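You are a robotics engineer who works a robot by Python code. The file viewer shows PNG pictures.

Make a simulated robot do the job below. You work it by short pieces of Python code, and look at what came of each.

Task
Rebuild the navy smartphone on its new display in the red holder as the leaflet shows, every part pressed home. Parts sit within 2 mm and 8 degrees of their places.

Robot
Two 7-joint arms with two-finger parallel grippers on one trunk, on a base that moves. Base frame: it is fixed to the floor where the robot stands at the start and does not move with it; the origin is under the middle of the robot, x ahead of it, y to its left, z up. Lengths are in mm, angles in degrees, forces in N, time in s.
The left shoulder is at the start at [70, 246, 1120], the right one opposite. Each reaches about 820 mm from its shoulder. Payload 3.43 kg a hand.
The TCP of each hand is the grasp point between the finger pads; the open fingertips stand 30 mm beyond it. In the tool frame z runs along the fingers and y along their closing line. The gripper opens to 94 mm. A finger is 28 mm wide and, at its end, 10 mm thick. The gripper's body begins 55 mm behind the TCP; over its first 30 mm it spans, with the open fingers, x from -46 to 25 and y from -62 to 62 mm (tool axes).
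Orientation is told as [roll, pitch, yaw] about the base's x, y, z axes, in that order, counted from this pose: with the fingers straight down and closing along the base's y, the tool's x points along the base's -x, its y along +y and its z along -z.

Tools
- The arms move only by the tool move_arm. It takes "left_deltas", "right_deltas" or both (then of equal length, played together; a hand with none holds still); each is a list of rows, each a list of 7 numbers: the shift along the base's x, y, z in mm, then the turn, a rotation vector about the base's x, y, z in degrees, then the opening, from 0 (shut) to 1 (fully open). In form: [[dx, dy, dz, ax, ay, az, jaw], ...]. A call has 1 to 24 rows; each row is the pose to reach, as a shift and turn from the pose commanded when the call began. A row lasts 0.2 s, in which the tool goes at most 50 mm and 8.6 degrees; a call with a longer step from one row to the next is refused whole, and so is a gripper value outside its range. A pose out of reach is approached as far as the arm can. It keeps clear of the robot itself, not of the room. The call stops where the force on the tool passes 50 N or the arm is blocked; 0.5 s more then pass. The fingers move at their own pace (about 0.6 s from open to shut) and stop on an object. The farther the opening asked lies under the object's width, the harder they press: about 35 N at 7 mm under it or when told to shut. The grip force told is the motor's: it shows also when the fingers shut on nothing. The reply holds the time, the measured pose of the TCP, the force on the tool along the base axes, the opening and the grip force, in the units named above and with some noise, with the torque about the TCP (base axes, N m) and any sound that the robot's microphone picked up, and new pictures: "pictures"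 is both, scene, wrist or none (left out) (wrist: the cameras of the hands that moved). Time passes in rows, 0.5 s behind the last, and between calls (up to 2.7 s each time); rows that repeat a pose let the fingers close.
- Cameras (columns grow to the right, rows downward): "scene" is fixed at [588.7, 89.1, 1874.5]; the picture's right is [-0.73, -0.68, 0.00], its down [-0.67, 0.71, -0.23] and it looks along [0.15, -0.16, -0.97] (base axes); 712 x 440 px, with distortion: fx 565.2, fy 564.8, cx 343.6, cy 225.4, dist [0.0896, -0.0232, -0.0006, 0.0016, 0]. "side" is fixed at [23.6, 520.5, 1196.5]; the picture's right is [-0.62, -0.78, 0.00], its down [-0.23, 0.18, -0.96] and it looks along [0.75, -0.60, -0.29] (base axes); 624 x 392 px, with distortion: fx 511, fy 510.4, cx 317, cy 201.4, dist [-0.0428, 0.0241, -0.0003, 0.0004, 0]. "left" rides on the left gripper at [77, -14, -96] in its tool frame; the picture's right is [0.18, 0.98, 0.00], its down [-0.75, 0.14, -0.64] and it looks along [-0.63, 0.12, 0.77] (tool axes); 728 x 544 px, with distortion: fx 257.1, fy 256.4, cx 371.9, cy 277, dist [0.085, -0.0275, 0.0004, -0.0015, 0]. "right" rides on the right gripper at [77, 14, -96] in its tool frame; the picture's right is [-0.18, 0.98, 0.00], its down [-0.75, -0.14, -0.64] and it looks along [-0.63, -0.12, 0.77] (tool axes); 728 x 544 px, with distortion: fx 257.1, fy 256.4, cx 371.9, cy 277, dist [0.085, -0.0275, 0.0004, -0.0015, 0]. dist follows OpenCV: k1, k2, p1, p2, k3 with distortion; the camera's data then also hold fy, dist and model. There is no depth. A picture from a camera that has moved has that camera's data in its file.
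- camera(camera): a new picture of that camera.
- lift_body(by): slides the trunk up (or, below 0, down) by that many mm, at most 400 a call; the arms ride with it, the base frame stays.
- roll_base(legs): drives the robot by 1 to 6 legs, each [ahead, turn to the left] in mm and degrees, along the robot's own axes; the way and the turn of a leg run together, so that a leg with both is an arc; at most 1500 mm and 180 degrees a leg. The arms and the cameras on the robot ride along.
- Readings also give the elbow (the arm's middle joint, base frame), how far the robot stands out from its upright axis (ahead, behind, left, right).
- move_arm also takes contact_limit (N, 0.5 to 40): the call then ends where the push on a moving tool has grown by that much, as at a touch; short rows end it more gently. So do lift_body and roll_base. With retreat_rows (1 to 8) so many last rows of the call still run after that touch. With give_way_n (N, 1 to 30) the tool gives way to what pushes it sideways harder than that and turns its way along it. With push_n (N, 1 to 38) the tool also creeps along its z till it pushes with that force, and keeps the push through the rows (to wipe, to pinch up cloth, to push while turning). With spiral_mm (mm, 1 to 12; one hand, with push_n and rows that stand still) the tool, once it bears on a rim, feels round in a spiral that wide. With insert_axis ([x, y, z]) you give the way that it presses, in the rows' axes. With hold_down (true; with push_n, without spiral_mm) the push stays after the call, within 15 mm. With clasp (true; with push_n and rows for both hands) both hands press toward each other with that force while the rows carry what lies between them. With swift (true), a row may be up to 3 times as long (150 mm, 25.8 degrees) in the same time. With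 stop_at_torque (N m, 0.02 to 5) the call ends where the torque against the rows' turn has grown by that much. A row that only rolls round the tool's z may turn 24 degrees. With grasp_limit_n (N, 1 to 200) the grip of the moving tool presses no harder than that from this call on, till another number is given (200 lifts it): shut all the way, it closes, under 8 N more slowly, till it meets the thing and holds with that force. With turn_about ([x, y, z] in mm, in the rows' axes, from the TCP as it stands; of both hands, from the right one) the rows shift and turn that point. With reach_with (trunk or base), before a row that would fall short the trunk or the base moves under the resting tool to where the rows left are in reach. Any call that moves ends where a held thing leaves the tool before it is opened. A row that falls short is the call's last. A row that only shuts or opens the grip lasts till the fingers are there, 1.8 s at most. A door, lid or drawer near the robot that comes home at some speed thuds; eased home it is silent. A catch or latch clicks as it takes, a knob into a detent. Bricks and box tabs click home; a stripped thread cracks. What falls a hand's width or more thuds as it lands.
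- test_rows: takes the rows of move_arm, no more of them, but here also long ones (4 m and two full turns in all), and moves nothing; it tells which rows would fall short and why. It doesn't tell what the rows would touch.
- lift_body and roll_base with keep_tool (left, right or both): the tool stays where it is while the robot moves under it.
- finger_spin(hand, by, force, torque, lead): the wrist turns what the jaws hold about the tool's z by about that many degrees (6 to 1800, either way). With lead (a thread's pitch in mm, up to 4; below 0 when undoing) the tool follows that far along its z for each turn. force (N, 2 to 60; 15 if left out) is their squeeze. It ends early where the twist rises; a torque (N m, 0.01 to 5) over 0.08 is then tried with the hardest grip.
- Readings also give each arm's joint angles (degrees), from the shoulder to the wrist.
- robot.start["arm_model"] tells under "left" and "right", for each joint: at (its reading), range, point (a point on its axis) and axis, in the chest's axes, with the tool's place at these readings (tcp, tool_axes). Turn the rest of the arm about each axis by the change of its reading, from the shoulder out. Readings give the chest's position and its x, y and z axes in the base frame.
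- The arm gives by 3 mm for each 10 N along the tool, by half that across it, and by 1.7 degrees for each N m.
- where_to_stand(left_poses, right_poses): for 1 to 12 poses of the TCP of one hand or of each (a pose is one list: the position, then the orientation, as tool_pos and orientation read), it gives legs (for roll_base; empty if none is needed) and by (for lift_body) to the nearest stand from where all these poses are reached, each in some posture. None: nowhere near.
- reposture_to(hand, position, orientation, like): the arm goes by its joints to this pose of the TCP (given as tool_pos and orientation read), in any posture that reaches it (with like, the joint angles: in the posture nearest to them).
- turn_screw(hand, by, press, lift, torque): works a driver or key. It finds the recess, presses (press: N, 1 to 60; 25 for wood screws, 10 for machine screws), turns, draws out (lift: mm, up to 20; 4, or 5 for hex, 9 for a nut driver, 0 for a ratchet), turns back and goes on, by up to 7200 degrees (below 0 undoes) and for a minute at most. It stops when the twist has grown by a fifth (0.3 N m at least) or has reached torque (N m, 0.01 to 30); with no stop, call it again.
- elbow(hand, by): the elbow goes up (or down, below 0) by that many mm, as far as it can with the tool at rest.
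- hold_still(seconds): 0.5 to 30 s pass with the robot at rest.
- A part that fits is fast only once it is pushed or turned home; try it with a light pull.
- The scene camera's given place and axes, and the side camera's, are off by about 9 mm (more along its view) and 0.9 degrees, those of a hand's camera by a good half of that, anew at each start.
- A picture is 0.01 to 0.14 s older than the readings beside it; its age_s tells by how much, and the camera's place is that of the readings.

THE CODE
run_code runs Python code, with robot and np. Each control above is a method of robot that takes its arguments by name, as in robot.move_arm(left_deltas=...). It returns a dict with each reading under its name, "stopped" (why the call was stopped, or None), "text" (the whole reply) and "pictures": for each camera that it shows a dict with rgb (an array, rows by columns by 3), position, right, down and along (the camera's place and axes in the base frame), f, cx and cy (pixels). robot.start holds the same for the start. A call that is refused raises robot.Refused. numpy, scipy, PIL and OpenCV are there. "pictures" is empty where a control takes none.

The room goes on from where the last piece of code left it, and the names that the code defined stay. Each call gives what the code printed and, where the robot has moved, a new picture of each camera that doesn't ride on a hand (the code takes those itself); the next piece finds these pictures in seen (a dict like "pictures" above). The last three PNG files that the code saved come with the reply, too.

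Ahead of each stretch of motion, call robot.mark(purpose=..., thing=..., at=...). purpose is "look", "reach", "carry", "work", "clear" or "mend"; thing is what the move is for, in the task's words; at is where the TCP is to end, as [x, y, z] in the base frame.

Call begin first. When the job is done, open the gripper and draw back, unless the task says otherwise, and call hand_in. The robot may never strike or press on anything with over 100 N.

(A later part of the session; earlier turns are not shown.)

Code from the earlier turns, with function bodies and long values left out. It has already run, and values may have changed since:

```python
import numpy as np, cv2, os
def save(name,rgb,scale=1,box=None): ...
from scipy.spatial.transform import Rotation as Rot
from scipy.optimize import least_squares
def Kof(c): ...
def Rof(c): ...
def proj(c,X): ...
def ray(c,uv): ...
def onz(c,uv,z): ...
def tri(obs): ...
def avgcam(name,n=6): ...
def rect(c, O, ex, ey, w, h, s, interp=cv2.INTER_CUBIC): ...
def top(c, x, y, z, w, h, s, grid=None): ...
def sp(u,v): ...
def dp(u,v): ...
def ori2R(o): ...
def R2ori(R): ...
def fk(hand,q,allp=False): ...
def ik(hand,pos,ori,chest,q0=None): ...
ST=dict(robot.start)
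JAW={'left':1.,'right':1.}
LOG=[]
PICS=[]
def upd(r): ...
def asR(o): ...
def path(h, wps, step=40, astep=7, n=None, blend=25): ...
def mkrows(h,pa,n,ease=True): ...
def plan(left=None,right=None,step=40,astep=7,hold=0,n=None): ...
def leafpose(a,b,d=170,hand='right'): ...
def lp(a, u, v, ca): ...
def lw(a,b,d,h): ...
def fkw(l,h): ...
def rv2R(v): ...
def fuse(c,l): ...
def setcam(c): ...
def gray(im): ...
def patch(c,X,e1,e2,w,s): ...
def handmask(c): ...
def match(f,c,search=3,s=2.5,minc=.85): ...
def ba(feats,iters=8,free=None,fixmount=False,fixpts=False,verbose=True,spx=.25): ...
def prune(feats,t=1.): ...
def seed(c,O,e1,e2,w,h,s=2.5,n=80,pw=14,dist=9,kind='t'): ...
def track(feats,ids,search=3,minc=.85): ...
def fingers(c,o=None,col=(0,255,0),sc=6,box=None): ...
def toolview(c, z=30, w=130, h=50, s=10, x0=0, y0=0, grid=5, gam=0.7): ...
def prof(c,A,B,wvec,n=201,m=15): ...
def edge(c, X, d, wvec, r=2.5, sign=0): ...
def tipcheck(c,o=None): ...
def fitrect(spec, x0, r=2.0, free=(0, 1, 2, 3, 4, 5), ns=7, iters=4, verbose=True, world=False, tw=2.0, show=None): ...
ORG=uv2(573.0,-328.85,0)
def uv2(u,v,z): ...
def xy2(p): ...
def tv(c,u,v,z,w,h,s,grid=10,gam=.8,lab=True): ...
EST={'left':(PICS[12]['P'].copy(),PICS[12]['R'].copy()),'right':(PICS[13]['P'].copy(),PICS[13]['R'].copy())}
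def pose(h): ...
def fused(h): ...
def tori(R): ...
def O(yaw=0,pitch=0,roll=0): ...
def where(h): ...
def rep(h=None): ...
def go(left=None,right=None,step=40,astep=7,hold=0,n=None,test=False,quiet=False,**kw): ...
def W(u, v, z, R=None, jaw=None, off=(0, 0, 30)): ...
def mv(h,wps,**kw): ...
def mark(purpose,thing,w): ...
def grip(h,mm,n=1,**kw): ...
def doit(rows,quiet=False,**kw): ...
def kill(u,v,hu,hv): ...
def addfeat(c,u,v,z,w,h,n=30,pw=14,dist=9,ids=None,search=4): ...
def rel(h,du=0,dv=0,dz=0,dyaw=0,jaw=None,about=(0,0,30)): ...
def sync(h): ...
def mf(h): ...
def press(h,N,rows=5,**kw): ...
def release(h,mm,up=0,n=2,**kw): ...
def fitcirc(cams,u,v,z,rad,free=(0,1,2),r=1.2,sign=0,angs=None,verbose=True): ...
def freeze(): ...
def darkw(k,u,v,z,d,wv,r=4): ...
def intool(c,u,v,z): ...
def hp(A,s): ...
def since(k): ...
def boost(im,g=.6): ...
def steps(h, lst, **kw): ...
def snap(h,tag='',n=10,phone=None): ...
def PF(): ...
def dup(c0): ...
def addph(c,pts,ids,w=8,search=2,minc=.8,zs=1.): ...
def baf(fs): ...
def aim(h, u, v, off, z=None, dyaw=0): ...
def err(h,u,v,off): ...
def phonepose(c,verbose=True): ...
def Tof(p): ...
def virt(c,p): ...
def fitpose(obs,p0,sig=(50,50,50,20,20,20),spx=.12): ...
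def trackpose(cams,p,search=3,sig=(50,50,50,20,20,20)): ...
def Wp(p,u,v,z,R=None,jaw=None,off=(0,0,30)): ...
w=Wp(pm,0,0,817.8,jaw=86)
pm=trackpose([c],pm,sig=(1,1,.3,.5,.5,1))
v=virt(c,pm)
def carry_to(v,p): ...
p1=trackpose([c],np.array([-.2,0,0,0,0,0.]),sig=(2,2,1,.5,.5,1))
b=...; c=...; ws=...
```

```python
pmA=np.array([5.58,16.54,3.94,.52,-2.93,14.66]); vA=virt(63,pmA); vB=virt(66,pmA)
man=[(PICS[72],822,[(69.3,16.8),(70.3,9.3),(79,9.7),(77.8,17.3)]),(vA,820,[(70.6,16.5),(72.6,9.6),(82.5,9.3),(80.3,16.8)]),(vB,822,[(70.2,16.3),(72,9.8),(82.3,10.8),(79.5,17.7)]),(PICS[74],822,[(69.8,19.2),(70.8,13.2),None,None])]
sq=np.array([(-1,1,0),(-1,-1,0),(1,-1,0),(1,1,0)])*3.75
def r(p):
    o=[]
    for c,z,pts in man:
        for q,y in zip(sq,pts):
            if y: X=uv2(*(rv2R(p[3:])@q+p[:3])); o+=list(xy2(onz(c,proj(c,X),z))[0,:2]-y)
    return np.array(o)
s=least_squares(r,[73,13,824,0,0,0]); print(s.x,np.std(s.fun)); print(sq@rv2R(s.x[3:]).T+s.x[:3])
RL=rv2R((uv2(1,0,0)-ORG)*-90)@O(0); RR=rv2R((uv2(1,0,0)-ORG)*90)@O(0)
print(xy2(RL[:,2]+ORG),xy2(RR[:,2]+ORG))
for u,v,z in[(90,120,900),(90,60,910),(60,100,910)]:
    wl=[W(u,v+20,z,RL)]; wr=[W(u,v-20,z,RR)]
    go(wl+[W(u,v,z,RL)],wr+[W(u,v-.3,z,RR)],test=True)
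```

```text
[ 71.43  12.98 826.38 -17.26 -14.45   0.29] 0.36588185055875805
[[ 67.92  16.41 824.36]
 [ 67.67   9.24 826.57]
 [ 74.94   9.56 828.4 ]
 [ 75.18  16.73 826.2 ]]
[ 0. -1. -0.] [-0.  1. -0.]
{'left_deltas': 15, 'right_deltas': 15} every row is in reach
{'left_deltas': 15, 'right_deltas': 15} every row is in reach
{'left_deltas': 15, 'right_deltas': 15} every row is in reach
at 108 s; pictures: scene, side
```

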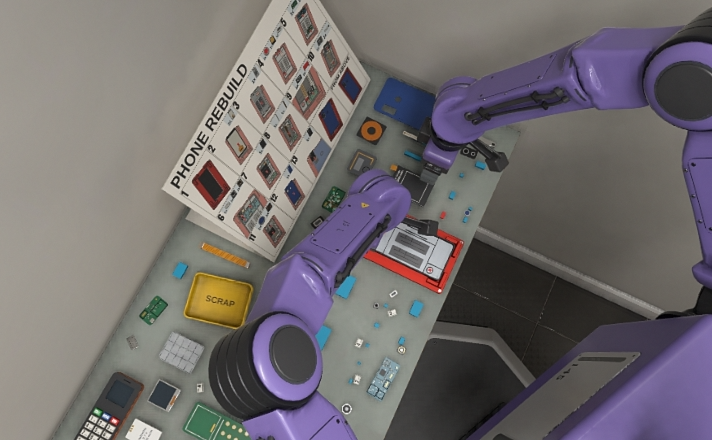

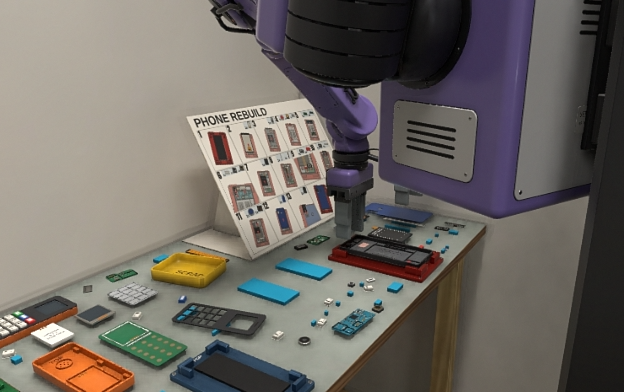

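```python
off=(-8,0,30)
ws=[W(72.5,13.1,832,O(0),jaw=16,off=off),W(72.5,13.1,828,O(0),jaw=15,off=off)]
mark('mend','front camera',W(72.5,13.1,820.6,O(0),off=off)); mv('left',ws,step=7)
c=snap('left','over tipped camera')
mv('left',[aim('left',72.5,13.1,off,820.7)],step=2,contact_limit=3)
c1=snap('left','around tipped camera')
save('t.png',np.hstack([toolview(k,z=26,w=30,h=36,s=18,x0=-4,gam=.5) for k in (c,c1)]))
```

```text
left tip [ 64.5   13.12 828.01] ori [0.04 0.03 0.14] | read tip [ 65.47  13.03 828.64] F [-0.6 -0.8 -0.6] T [-0.01  0.01 -0.02] open 16.0 grip 0.0 q [103, -4, 46, 84, -52, -56, 115] elb [84, 270, 1262]
  t 109.7 stopped: None chest z 1218.6 ["left joints allow a turn about the tool's z of: [300.0, -80.0]"]
pic 75 left over tipped camera PHONE feat 12 med 0.19 d [-0.03  0.02 -0.04] [-0.   -0.   -0.05] vs est [ 0.89 -0.19  0.25]
   tip [ 65.38  12.98 828.26] ori [0.13 0.06 0.41]
left tip [ 64.5   13.05 820.7 ] ori [0.11 0.06 0.45] | read tip [ 63.84  14.58 820.19] F [ 0.5 -1.1 -0.5] T [-0.02 -0.02 -0.02] open 16.0 grip 0.1 q [102, -4, 46, 84, -53, -56, 116] elb [84, 272, 1256]
  t 111.2 stopped: None chest z 1215.0 ["left joints allow a turn about the tool's z of: [300.0, -70.0]"]
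pic 76 left around tipped camera PHONE feat 13 med 0.19 d [ 0.06 -1.    0.56] [-0.    0.   -0.07] vs est [-0.65  0.28  0.03]
   tip [ 63.85  13.3  820.73] ori [0.06 0.05 0.48]
at 111 s; pictures: scene, side, t.png
```

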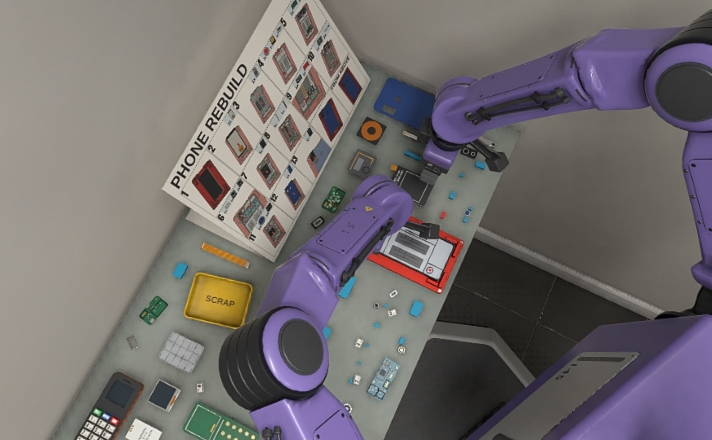

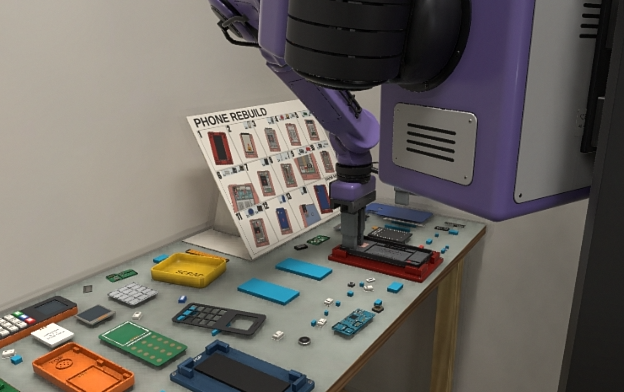

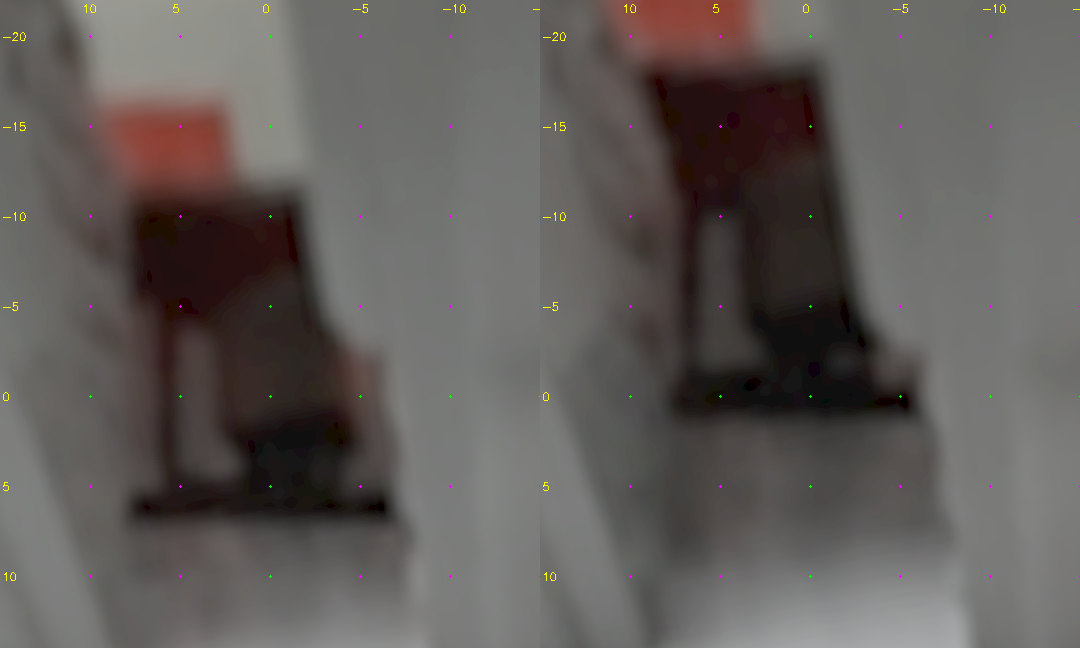

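```python
steps('left',[(0,0,0,12.6),(0,0,0,9.3),(0,0,0,6.0),(0,0,0,6.0)],grasp_limit_n=200)
c1=snap('left','tipped camera gripped')
if ST['left_grip_force']>2:
    steps('left',[(0,0,2,6),(-.5,0,5,6),(-2,0,8,6),(-8,0,9,6),(-16,0,9,6),(-20,0,8,6)])
c=snap('left','tipped camera lifted',n=20); b=snap('right','tipped camera lifted',n=20)
save('t.png',np.hstack([toolview(k,z=27,w=30,h=36,s=18,x0=-4,gam=.5) for k in (c1,c)]))
save('s.png',tv(b,52,13,828,50,50,16,5,gam=.55))
```

```text
left tip [ 63.86  13.33 820.72] ori [0.08 0.03 0.48] | read tip [ 63.11  14.32 819.74] F [ 0.  -0.9  0.2] T [0.03 0.01 0.  ] open 8.1 grip 28.2 q [102, -4, 46, 84, -53, -56, 116] elb [83, 270, 1256]
  t 112.3 stopped: None chest z 1215.0 ["left joints allow a turn about the tool's z of: [300.0, -70.0]"]
pic 77 left tipped camera gripped PHONE feat 12 med 0.16 d [ 0.81 -1.2   0.57] [-0.01 -0.   -0.09] vs est [ 0.13 -0.5  -0.4 ]
   tip [ 64.03  12.85 820.32] ori [ 0.14 -0.04  0.4 ]
left tip [ 44.03  12.88 828.33] ori [ 0.13 -0.05  0.44] | read tip [ 43.62  14.36 828.55] F [0.  0.4 0.6] T [ 0.04 -0.03  0.01] open 8.1 grip 28.1 q [105, -6, 46, 87, -52, -55, 119] elb [77, 265, 1271]
  t 114.0 stopped: None chest z 1215.0 ["left joints allow a turn about the tool's z of: [300.0, -70.0]"]
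pic 78 left tipped camera lifted PHONE feat 17 med 0.20 d [ 0.49 -1.34  0.38] [-0.    0.01 -0.08] vs est [ 0.06 -0.03  0.68]
   tip [ 44.11  12.86 829.01] ori [ 0.15 -0.1   0.46]
pic 79 right tipped camera lifted table feat 33 med 0.05 d [ 0.45 -0.77  0.09] [-0.03  0.04 -0.01] vs est [-0.03 -0.08 -0.07]
   tip [  18.7  -149.18  880.63] ori [0.09 0.15 0.42]
at 114 s; pictures: scene, side, t.png, s.png
```

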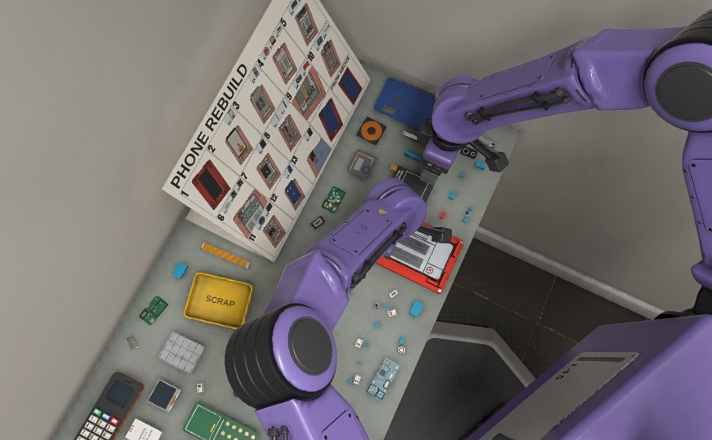

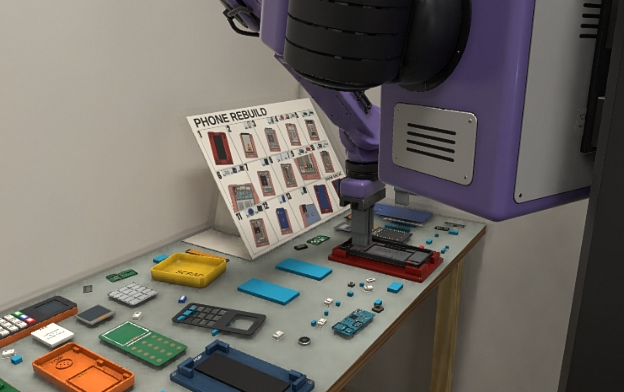

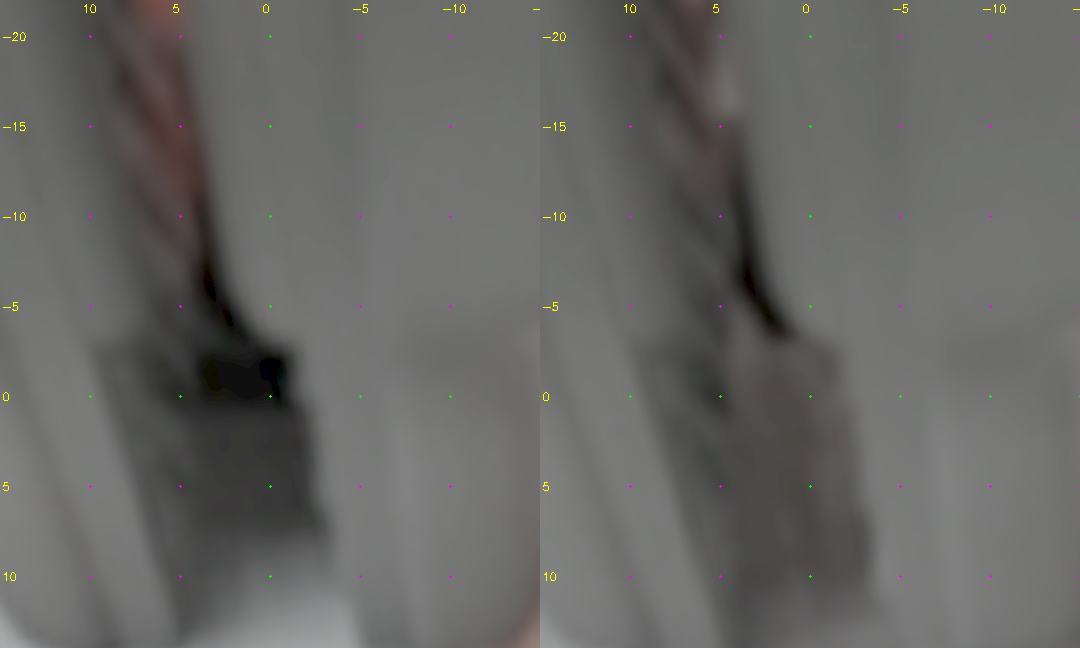

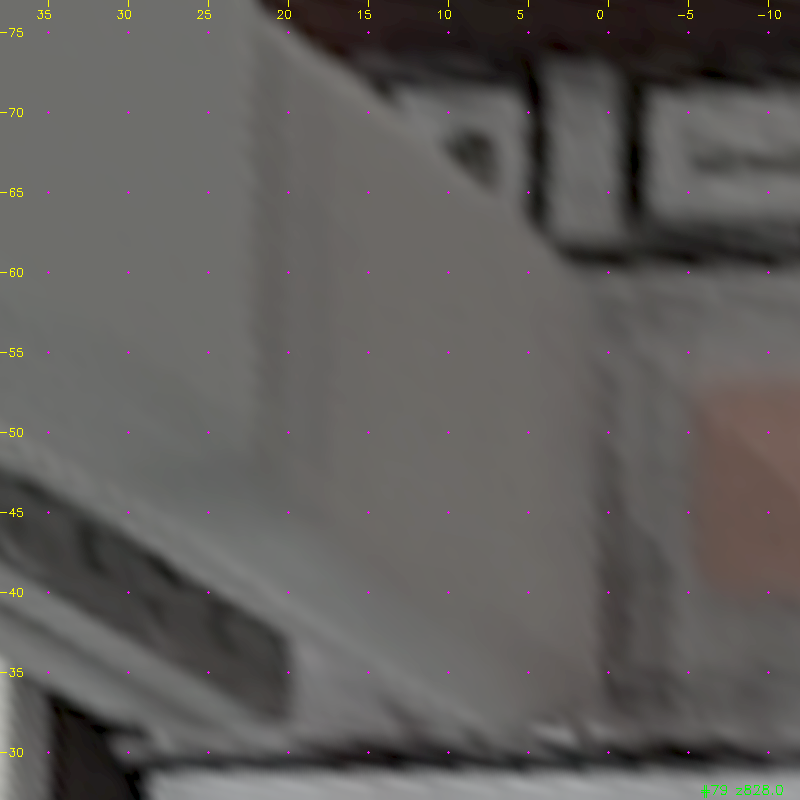

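```python
mv('left',[rel('left',0,1.5,-6),rel('left',0,1.5,-9.6)],step=1.6,contact_limit=2.5)
c=snap('left','tipped camera on floor')
steps('left',[(0,0,0,11.2),(0,0,0,14.5),(0,0,0,18),(0,0,0,18)])
c=snap('left','camera flat',n=20)
save('t.png',np.hstack([tv(c,52,14,z,30,30,22,5,gam=.5) for k,z in((0,823.2),(1,818.8))]))
```

```text
left tip [ 43.49  15.09 821.22] ori [0.12 0.01 0.54] | read tip [ 43.49  15.09 821.22] F [-0.2 -0.   0.4] T [ 0.02 -0.02 -0.03] open 8.1 grip 27.6 q [103, -6, 45, 87, -54, -55, 119] elb [79, 266, 1262]
  t 116.2 stopped: stopped in row 8 (left hand): the force on the tool changed by as much as was asked; the commanded pose now lies on the row's line, as far along as the tool got chest z 1217.0 ["left joints allow a turn about the tool's z of: [300.0, -70.0]", "stopped in row 8 (left hand): the force on the tool changed by as much as was asked; the commanded pose now lies on the row's line, as far along as the tool got"]
pic 80 left tipped camera on floor PHONE feat 15 med 0.17 d [ 0.13 -0.66 -0.5 ] [ 0.01 -0.   -0.  ] vs est [ 0.3  -0.81 -0.61]
   tip [ 43.81  14.29 820.61] ori [ 0.14 -0.03  0.48]
left tip [ 43.8   14.29 820.62] ori [ 0.12 -0.02  0.47] | read tip [ 43.48  15.12 821.28] F [-0.4  0.3 -0.4] T [-0.01 -0.02  0.03] open 18.0 grip 0.2 q [103, -6, 45, 87, -54, -55, 119] elb [79, 266, 1262]
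  t 117.2 stopped: None chest z 1217.1 ["left joints allow a turn about the tool's z of: [300.0, -70.0]"]
pic 81 left camera flat PHONE feat 14 med 0.19 d [ 0.12 -0.02 -0.5 ] [ 0.01 -0.    0.16] vs est [-0.02  0.67  0.04]
   tip [ 43.77  14.95 820.65] ori [ 0.12 -0.02  0.57]
at 117 s; pictures: scene, side, t.png
```

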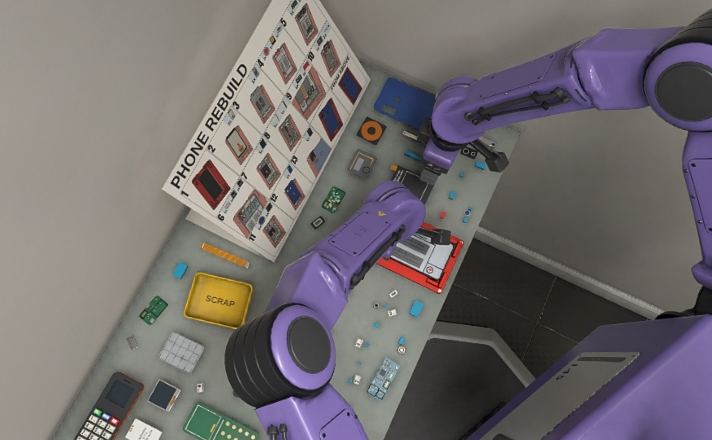

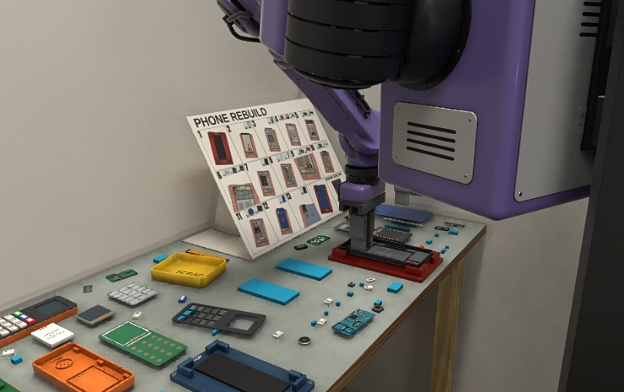

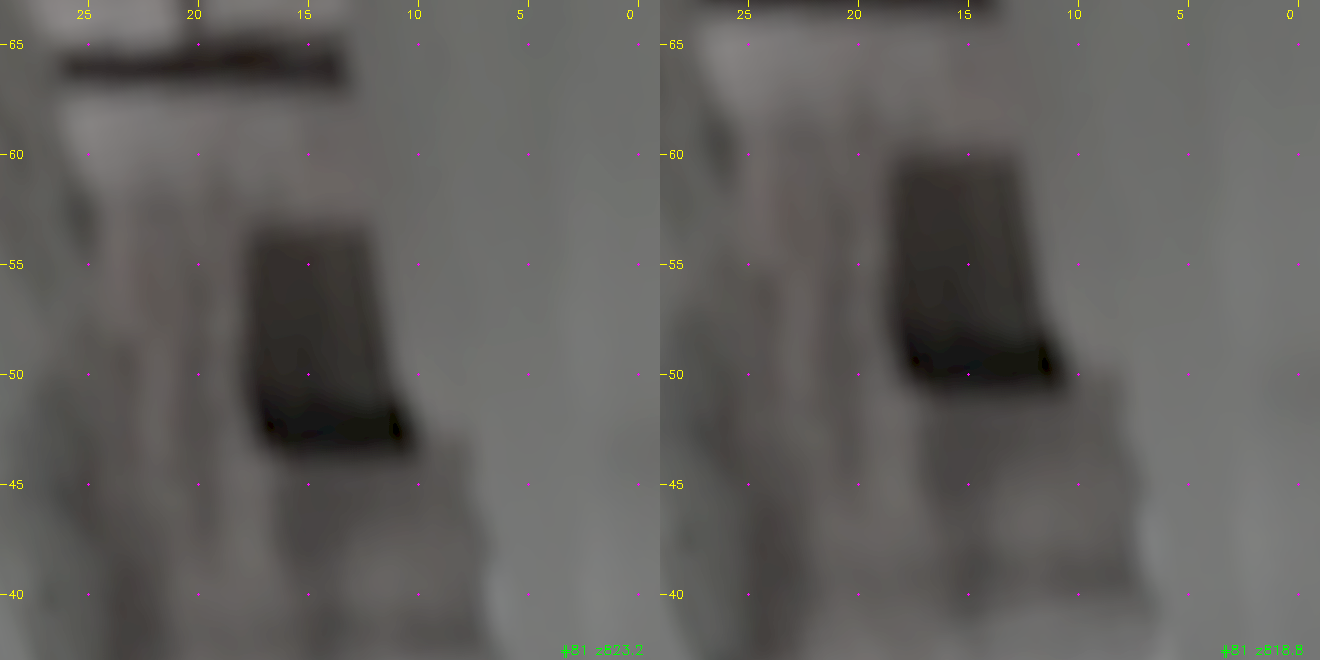

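```python
off=(-2,0,30)
mv('left',[aim('left',53.15,14.1,off,820.3,dyaw=-.5)],step=4)
c=snap('left','camera flat 2')
print(err('left',53.15,14.1,off))
steps('left',[(0,0,0,13),(0,0,0,9.5),(0,0,0,6.3),(0,0,0,6.3)])
c=snap('left','flat camera gripped')
save('t.png',np.hstack([toolview(k,z=28,w=30,h=36,s=18,x0=0,gam=.5) for k in PICS[-2:]]))
er=fitrect([(k,s,-2,2,-1) for k in(63,66) for s in 'TB'],[-19,86,0,4,7.5,803],ns=3,free=(0,),verbose=False)
save('s.png',np.hstack([tv(k,-18,88,803,60,60,9,5) for k in(63,69,32)]))
```

```text
left tip [ 51.15  14.12 820.31] ori [ 0.14 -0.02  0.02] | read tip [ 51.07  14.75 820.86] F [-0.1 -0.8  0.9] T [-0.02 -0.   -0.02] open 18.0 grip 0.0 q [103, -5, 45, 86, -53, -55, 117] elb [77, 266, 1261]
  t 118.6 stopped: None chest z 1217.1 ["left joints allow a turn about the tool's z of: [300.0, -70.0]"]
pic 82 left camera flat 2 PHONE feat 14 med 0.20 d [ 0.23 -0.42 -0.44] [ 0.   -0.02  0.04] vs est [0.26 0.09 0.19]
   tip [ 51.42  14.23 820.49] ori [ 0.18 -0.05 -0.03]
[0.27 0.13]
left tip [ 51.4   14.23 820.49] ori [ 0.19 -0.02 -0.02] | read tip [ 50.21  13.62 820.4 ] F [ 0.2  0.7 -1. ] T [-0.01  0.01 -0.01] open 7.7 grip 26.2 q [103, -5, 45, 85, -53, -55, 117] elb [78, 265, 1260]
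  t 120.6 stopped: None chest z 1217.1 ["left joints allow a turn about the tool's z of: [300.0, -70.0]"]
pic 83 left flat camera gripped PHONE feat 15 med 0.24 d [ 0.7  -0.14 -0.34] [ 0.   -0.02 -0.04] vs est [-0.4  -0.61 -0.66]
   tip [ 50.96  13.61 819.84] ori [ 0.18  0.06 -0.02]
at 121 s; pictures: scene, side, t.png, s.png
```

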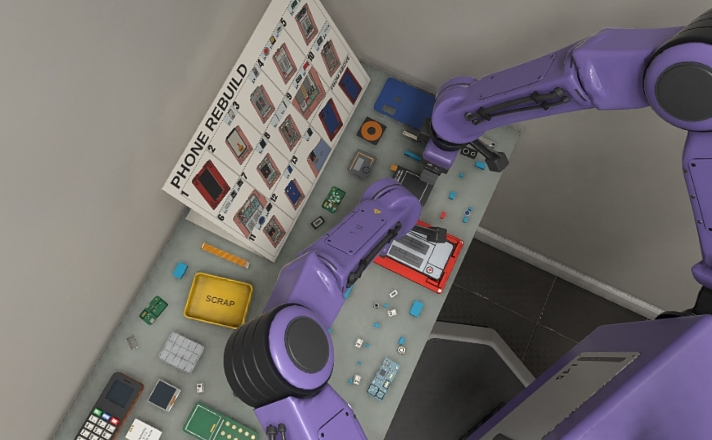

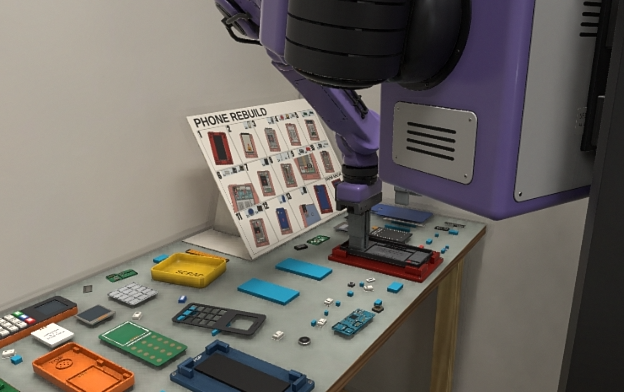

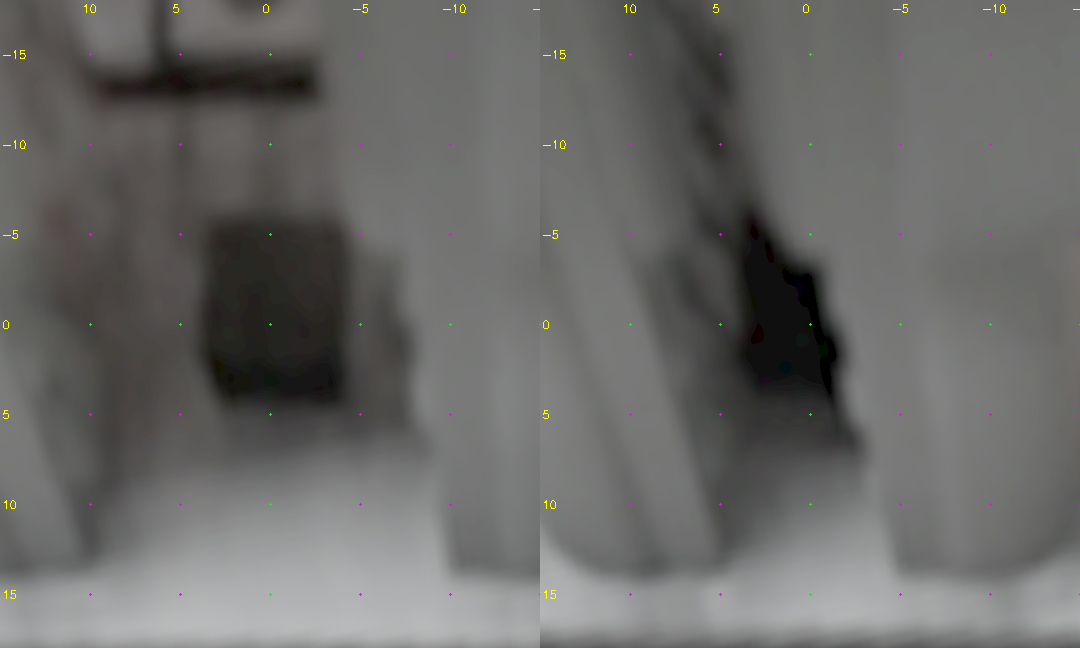

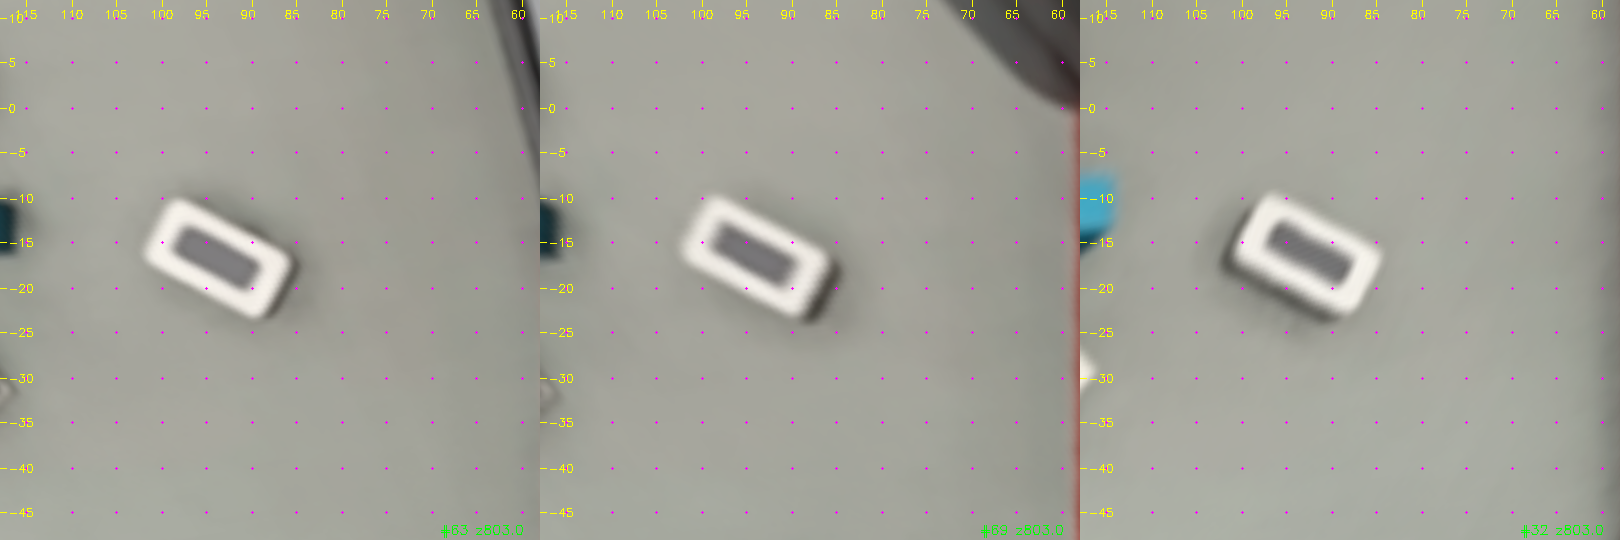

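```python
# EST = where the commanded pose puts the tool (filtered); pictures scatter about it by ~0.3 mm per call
VAR={'left':.05,'right':.03}; FRM={'left':True,'right':False}
def force(h):
    l=LOG[-1]; return xy2(np.array(l[h+'_contact_force'])+ORG)
def doit(rows,quiet=False,**kw):
    r=upd(robot.move_arm(**rows,**kw))
    for k,v in rows.items():
        h=k[:-7]; JAW[h]=v[-1][6]; p,R=EST[h]; d=np.array(v[-1]); pp,Rp=p+d[:3],rv2R(d[3:6])@R; pf,Rf=fused(h)
        F=np.array(ST[h+'_contact_force']); z=Rf[:,2]; fz=F@z; defl=.39*fz*z+.17*(F-fz*z) if np.linalg.norm(F)>2 else 0*F
        VAR[h]+=.002+(.003*np.linalg.norm(d[:3]))**2+(.012*np.linalg.norm(d[3:6]))**2
        if r['stopped'] or 'push_n' in kw or np.linalg.norm(pp-(pf-defl))>3.2:
            if not r['stopped'] and 'push_n' not in kw: print('  !! pose off by',xy2(pf-defl-pp+ORG))
            pp=pf-defl; VAR[h]=1.; gr=.8
        else: g=VAR[h]/(VAR[h]+1.); pp=pp+g*(pf-defl-pp); gr=.12 if np.linalg.norm(F)<2 else 0.001
        EST[h]=(pp,Rot.from_matrix([Rp,Rf]).mean([1.-gr,gr]).as_matrix())
        if not quiet: rep(h)
    return r
_snap0=snap
def snap(h,tag='',n=10,phone=None):
    prev=pose(h); c=_snap0(h,tag,n,phone)
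    if c['phone']!=FRM[h]: VAR[h]+=.3; FRM[h]=c['phone']
    F=np.array(ST[h+'_contact_force']); z=c['R'][:,2]; fz=F@z; inc=np.linalg.norm(F)>2
    defl=.39*fz*z+.17*(F-fz*z) if inc else 0*F; mv_=.11 if not inc else .6
    g=VAR[h]/(VAR[h]+mv_); VAR[h]*=1-g; gr=.3 if not inc else .001
    EST[h]=(prev[0]+g*(c['P']-defl-prev[0]),Rot.from_matrix([prev[1],c['R']]).mean([1-gr,gr]).as_matrix())
    print('   cmd',where(h),'g %.2f'%g); return c
def act(c,off=(0,0,30)): return xy2(c['P']+c['R']@np.array(off,float))
EST['left']=(.5*(PICS[82]['P']+PICS[83]['P']),PICS[83]['R'].copy())
er=fitrect([(k,s,-4.5,4.5,-1) for k in(63,69,32,66) for s in 'TB']+[(k,s,-2,2,-1) for k in(63,69,32,66) for s in 'LR'],[-16.6,93.3,-28,4,7.5,803.8],ns=3,r=1.2,tw=1)
offE=(-8.3,0,30)
wl=[rel('left',0,0,14),W(60,60,870,rv2R((uv2(1,0,0)-ORG)*-15)@O(0)),W(90,235,905,RL)]
wr=[W(10,-110,880,O(-5),jaw=55),W(-5,20,865,O(-20),jaw=30),W(er[0],er[1],828,O(er[2]),jaw=24,off=offE)]
go(wl,wr,test=True)
mark('mend','front camera',wl[-1]); mv('left',wl)
mark('reach','earpiece',wr[-1]); mv('right',wr)
b=snap('right','above earpiece',phone=False)
e2=fitrect([(b,s,-4.5,4.5,-1) for s in 'TB']+[(b,s,-2,2,-1) for s in 'LR'],er,ns=3,r=1.2,tw=1,free=(0,1,2))
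save('s.png',tv(b,-17,93,803.8,70,70,11,5))
```

```text
u -16.89 v 93.40 yaw -27.76 L 7.98 W 15.00 z 803.96 | 63T -0.08~0.03 63B -0.05~0.00 69T -0.04~0.03 69B 0.00~0.02 32T 0.15~0.01 32B 0.02~0.01 66T 0.01~0.03 66B 0.04~0.02 63L -0.02~0.02 63R -0.07~0.02 69L 0.05~0.04 69R 0.07~0.01 32L -0.03~0.03 32R -0.10~0.01 66L 0.04~0.05 66R 0.09~0.03
{'left_deltas': 15, 'right_deltas': 15} every row is in reach
left tip [ 89.19 235.9  904.44] ori [-89.98  -0.01   0.01] | read tip [ 88.79 236.39 904.07] F [0.3 0.1 0. ] T [0.02 0.03 0.  ] open 7.6 grip 26.2 q [49, 80, 74, 112, -161, 56, 87] elb [16, 660, 1158]
  t 124.2 stopped: None chest z 1218.7 ["left joints allow a turn about the tool's z of: [260.0, -90.0]"]
right tip [-24.02  98.05 828.54] ori [  0.    -0.01 -27.76] | read tip [-23.7   99.11 829.28] F [-0.  -0.1  0.2] T [ 0.    0.   -0.02] open 26.2 grip 0.0 q [126, -20, 34, 112, -47, -25, 94] elb [-114, -11, 1356]
  t 127.3 stopped: None chest z 1217.1 ["right joints allow a turn about the tool's z of: [0.0, -290.0]"]
pic 84 right above earpiece table feat 5 med 0.16 d [-0.23 -0.97 -0.61] [-0.01  0.    0.  ] vs est [ 0.13 -0.2  -0.08]
   tip [-23.87  97.83 828.46] ori [ -0.03  -0.06 -27.74]
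   cmd tip [-23.9   97.87 828.47] ori [ -0.01  -0.02 -27.75] g 0.87
u -16.78 v 93.41 yaw -27.82 L 7.98 W 15.00 z 803.96 | 84T -0.06~0.04 84B -0.06~0.05 84L -0.08~0.10 84R -0.09~0.04
at 127 s; pictures: scene, side, s.png
```

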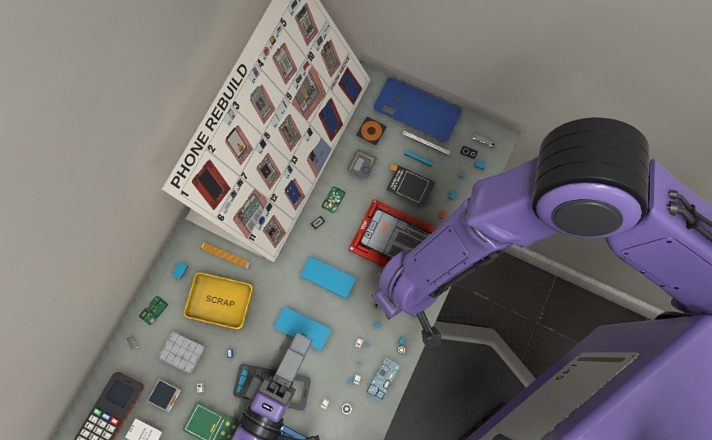

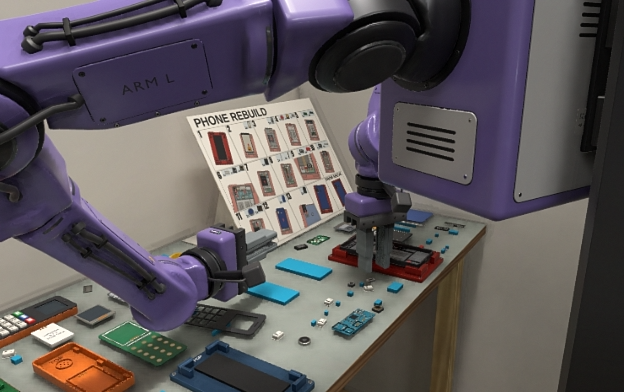

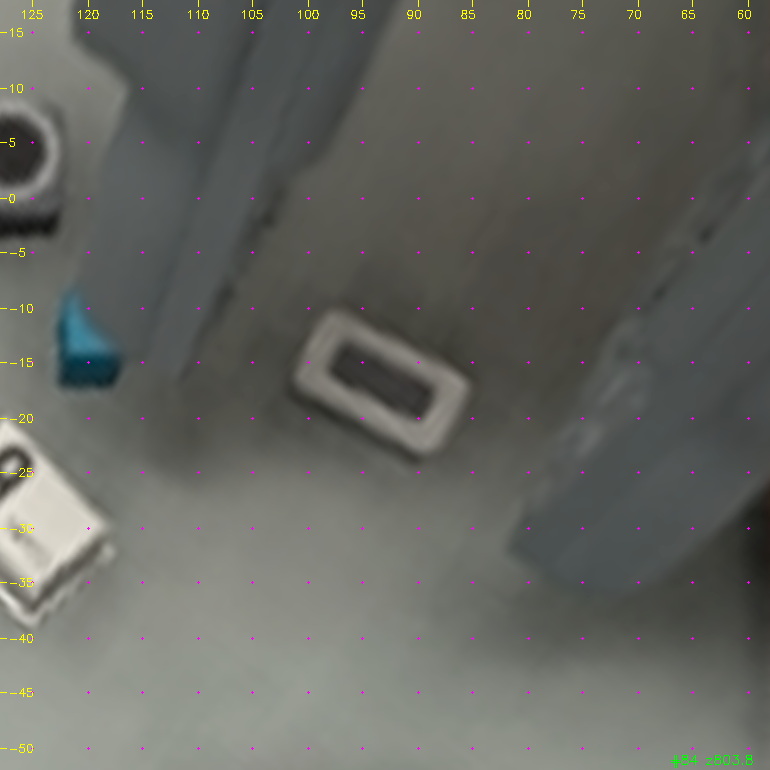

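```python
def foot(im,u0,v0,s,w,jaw,col=(0,255,0)):
    H,W_=im.shape[:2]; p,R=w[0],w[1]
    for sg in(1,-1):
        q=xy2(p+np.array([(x,sg*y,30) for x,y in((14,jaw/2),(14,jaw/2+10),(-14,jaw/2+10),(-14,jaw/2))])@R.T)
        cv2.polylines(im,[np.round(np.c_[W_/2-(q[:,1]-v0)*s-.5,H/2-(q[:,0]-u0)*s-.5]).astype(np.int32)],True,col,1)
    return im
offE=(-8.0,0,30); w=W(e2[0],e2[1],801,O(e2[2]),off=offE)
save('s.png',np.hstack([foot(tv(k,-22,103,z,64,56,12,5),-22,103,12,w,18.5) for k,z in((66,802),(63,807))]))
```

```text
at 127 s; pictures: s.png
```

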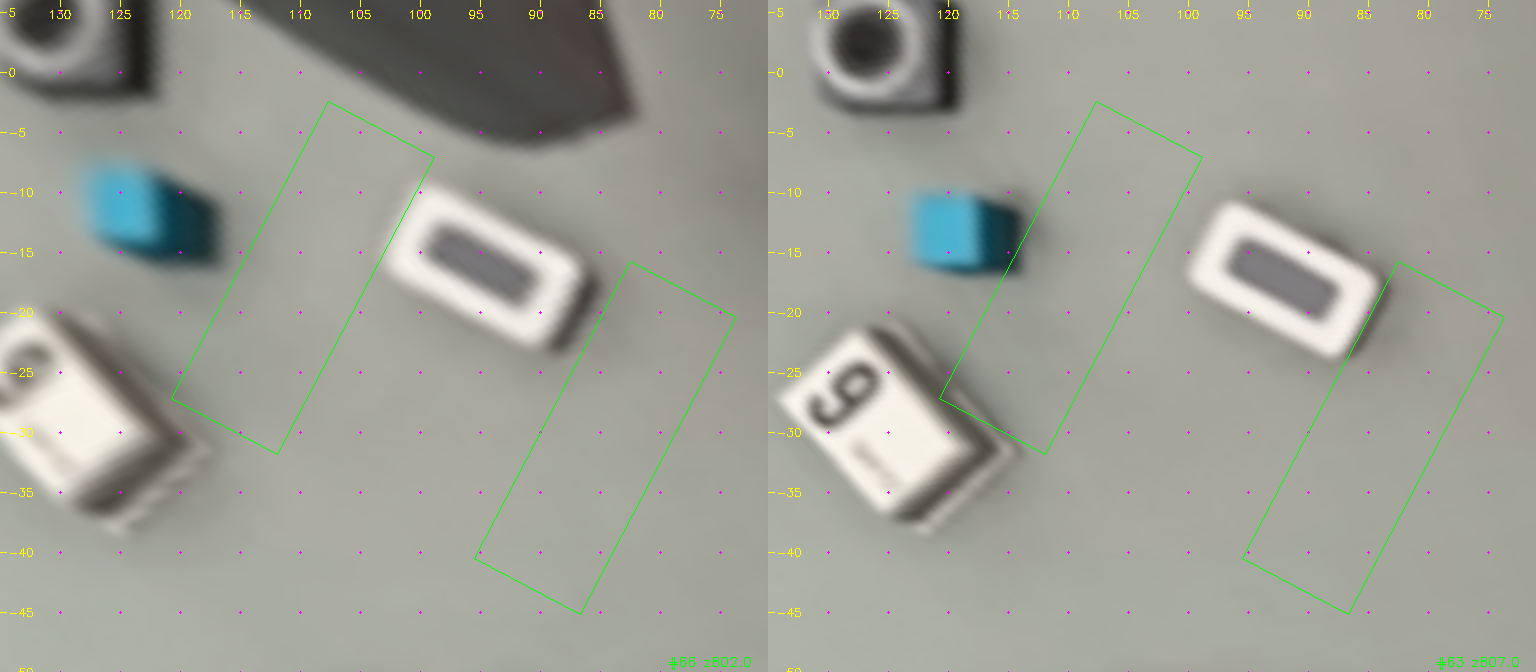

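```python
ws=[W(e2[0],e2[1],812,O(e2[2]),jaw=18.5,off=offE),W(e2[0],e2[1],801.0,O(e2[2]),jaw=18.5,off=offE)]
mark('reach','earpiece',ws[-1]); mv('right',ws,step=7)
b=snap('right','around earpiece',phone=False)
e3=fitrect([(b,s,-3,3,-1) for s in 'TB']+[(b,s,-2,2,-1) for s in 'R'],e2,ns=3,r=1.2,tw=1,free=(0,1,2)); print(intool(b,e3[0],e3[1],e3[5]))
grip('right',0,grasp_limit_n=7)
b=snap('right','earpiece gripped',phone=False)
save('t.png',np.hstack([toolview(k,z=27.2,w=36,h=36,s=18,x0=-4,gam=.6) for k in PICS[-2:]]))
```

```text
right tip [-23.85  97.04 801.04] ori [ -0.01   0.   -27.81] | read tip [-23.78  96.08 801.43] F [-0.4 -0.4  0.4] T [-0.02  0.03 -0.02] open 19.1 grip 0.0 q [118, -17, 34, 109, -60, -28, 104] elb [-102, -33, 1324]
  t 129.1 stopped: None chest z 1215.3 ["right joints allow a turn about the tool's z of: [20.0, -290.0]"]
pic 85 FEW FEATURES 2
   tip [-23.79  96.07 801.  ] ori [ -0.09   0.02 -27.77]
   cmd tip [-23.81  96.57 801.02] ori [ -0.03   0.01 -27.8 ] g 0.49
u -16.52 v 93.05 yaw -27.24 L 7.98 W 15.00 z 803.96 | 85T -0.06~0.04 85B -0.06~0.05 85R 0.00~0.08
[-7.84  0.71 27.03]
right tip [-23.78  96.56 801.05] ori [ -0.03   0.01 -27.8 ] | read tip [-23.21  96.29 801.51] F [-0.8 -0.5  0.2] T [0.   0.   0.02] open 14.4 grip 5.9 q [118, -17, 34, 109, -60, -28, 104] elb [-101, -34, 1322]
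  t 129.9 stopped: None chest z 1215.3 ["right joints allow a turn about the tool's z of: [20.0, -290.0]"]
pic 86 FEW FEATURES 1
   tip [-23.29  96.31 801.02] ori [ -0.07  -0.   -27.78]
   cmd tip [-23.62  96.48 801.04] ori [ -0.05   0.01 -27.79] g 0.34
at 130 s; pictures: scene, side, t.png
```

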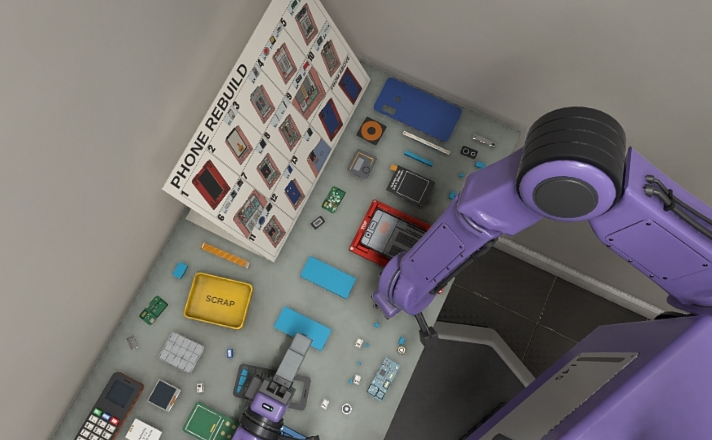

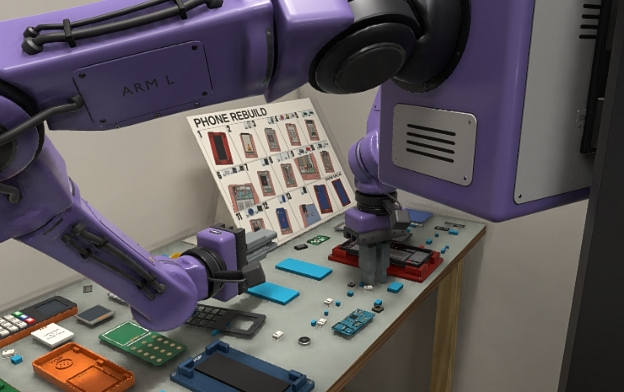

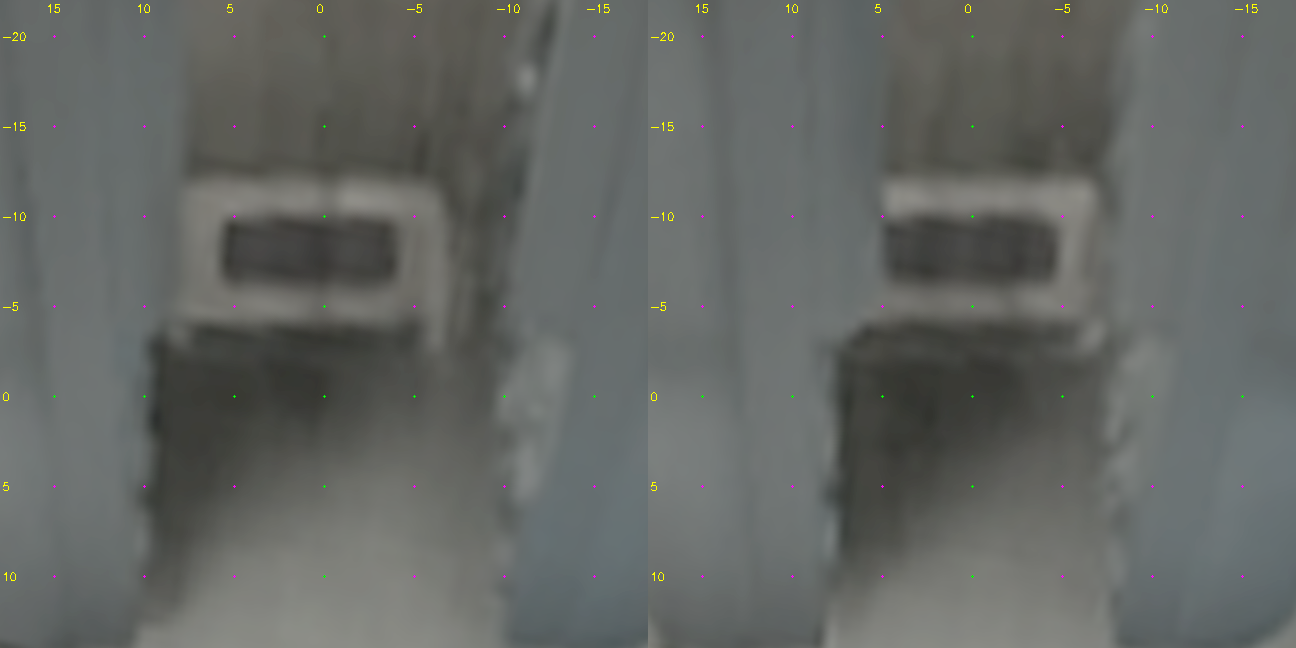

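```python
kill(-17,93,13,13)
offE=(-8.0,0,28); T=(73.2,-4.1)
ws=[rel('right',0,0,22),W(0,70,838,O(-20),off=offE),W(66,0,838,O(0),off=offE),W(72.4,-4.1,830.5,O(0),off=offE)]
mark('carry','earpiece',W(*T,820.3,O(0),off=offE)); mv('right',ws,step=32)
b=snap('right','earpiece over pocket')
mv('right',[aim('right',72.8,-4.1,offE,826),aim('right',*T,offE,822.6)],step=3)
b=snap('right','earpiece near'); print('act err',act(b,offE)[:2]-T)
save('t.png',np.hstack([toolview(k,z=27.2,w=36,h=36,s=18,x0=-4,gam=.6) for k in PICS[-2:]]))
```

```text
right tip [ 64.14  -3.85 828.53] ori [ 0.03  0.01 -0.02] | read tip [ 63.31  -3.   828.61] F [ 0.4  0.9 -1. ] T [-0.05 -0.   -0.01] open 14.4 grip 6.3 q [109, 7, 39, 95, -55, -50, 57] elb [-123, -145, 1284]
  t 131.8 stopped: None chest z 1216.3 ["right joints allow a turn about the tool's z of: [150.0, -240.0]"]
pic 87 right earpiece over pocket PHONE feat 12 med 0.14 d [ 0.15 -0.26 -0.64] [-0.   -0.01 -0.06] vs est [-0.44  0.36 -0.75]
   tip [ 63.68  -3.4  827.78] ori [ 0.21  0.06 -0.19]
   cmd tip [ 63.76  -3.52 827.89] ori [ 0.08  0.03 -0.07] g 0.85
right tip [ 65.19  -4.08 822.63] ori [ 0.09  0.03 -0.08] | read tip [ 65.07  -4.03 822.98] F [-0.1  0.8  0.1] T [-0.01  0.   -0.02] open 14.4 grip 5.3 q [108, 6, 39, 94, -55, -49, 57] elb [-124, -148, 1282]
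  t 133.0 stopped: None chest z 1216.2 ["right joints allow a turn about the tool's z of: [150.0, -240.0]"]
pic 88 right earpiece near PHONE feat 12 med 0.16 d [ 0.13  0.22 -0.24] [-0.01 -0.01 -0.06] vs est [0.01 0.17 0.15]
   tip [ 65.22  -3.9  822.78] ori [ 0.13 -0.01 -0.26]
   cmd tip [ 65.2  -4.  822.7] ori [ 0.11  0.01 -0.14] g 0.47
act err [0.02 0.16]
at 133 s; pictures: scene, side, t.png
```

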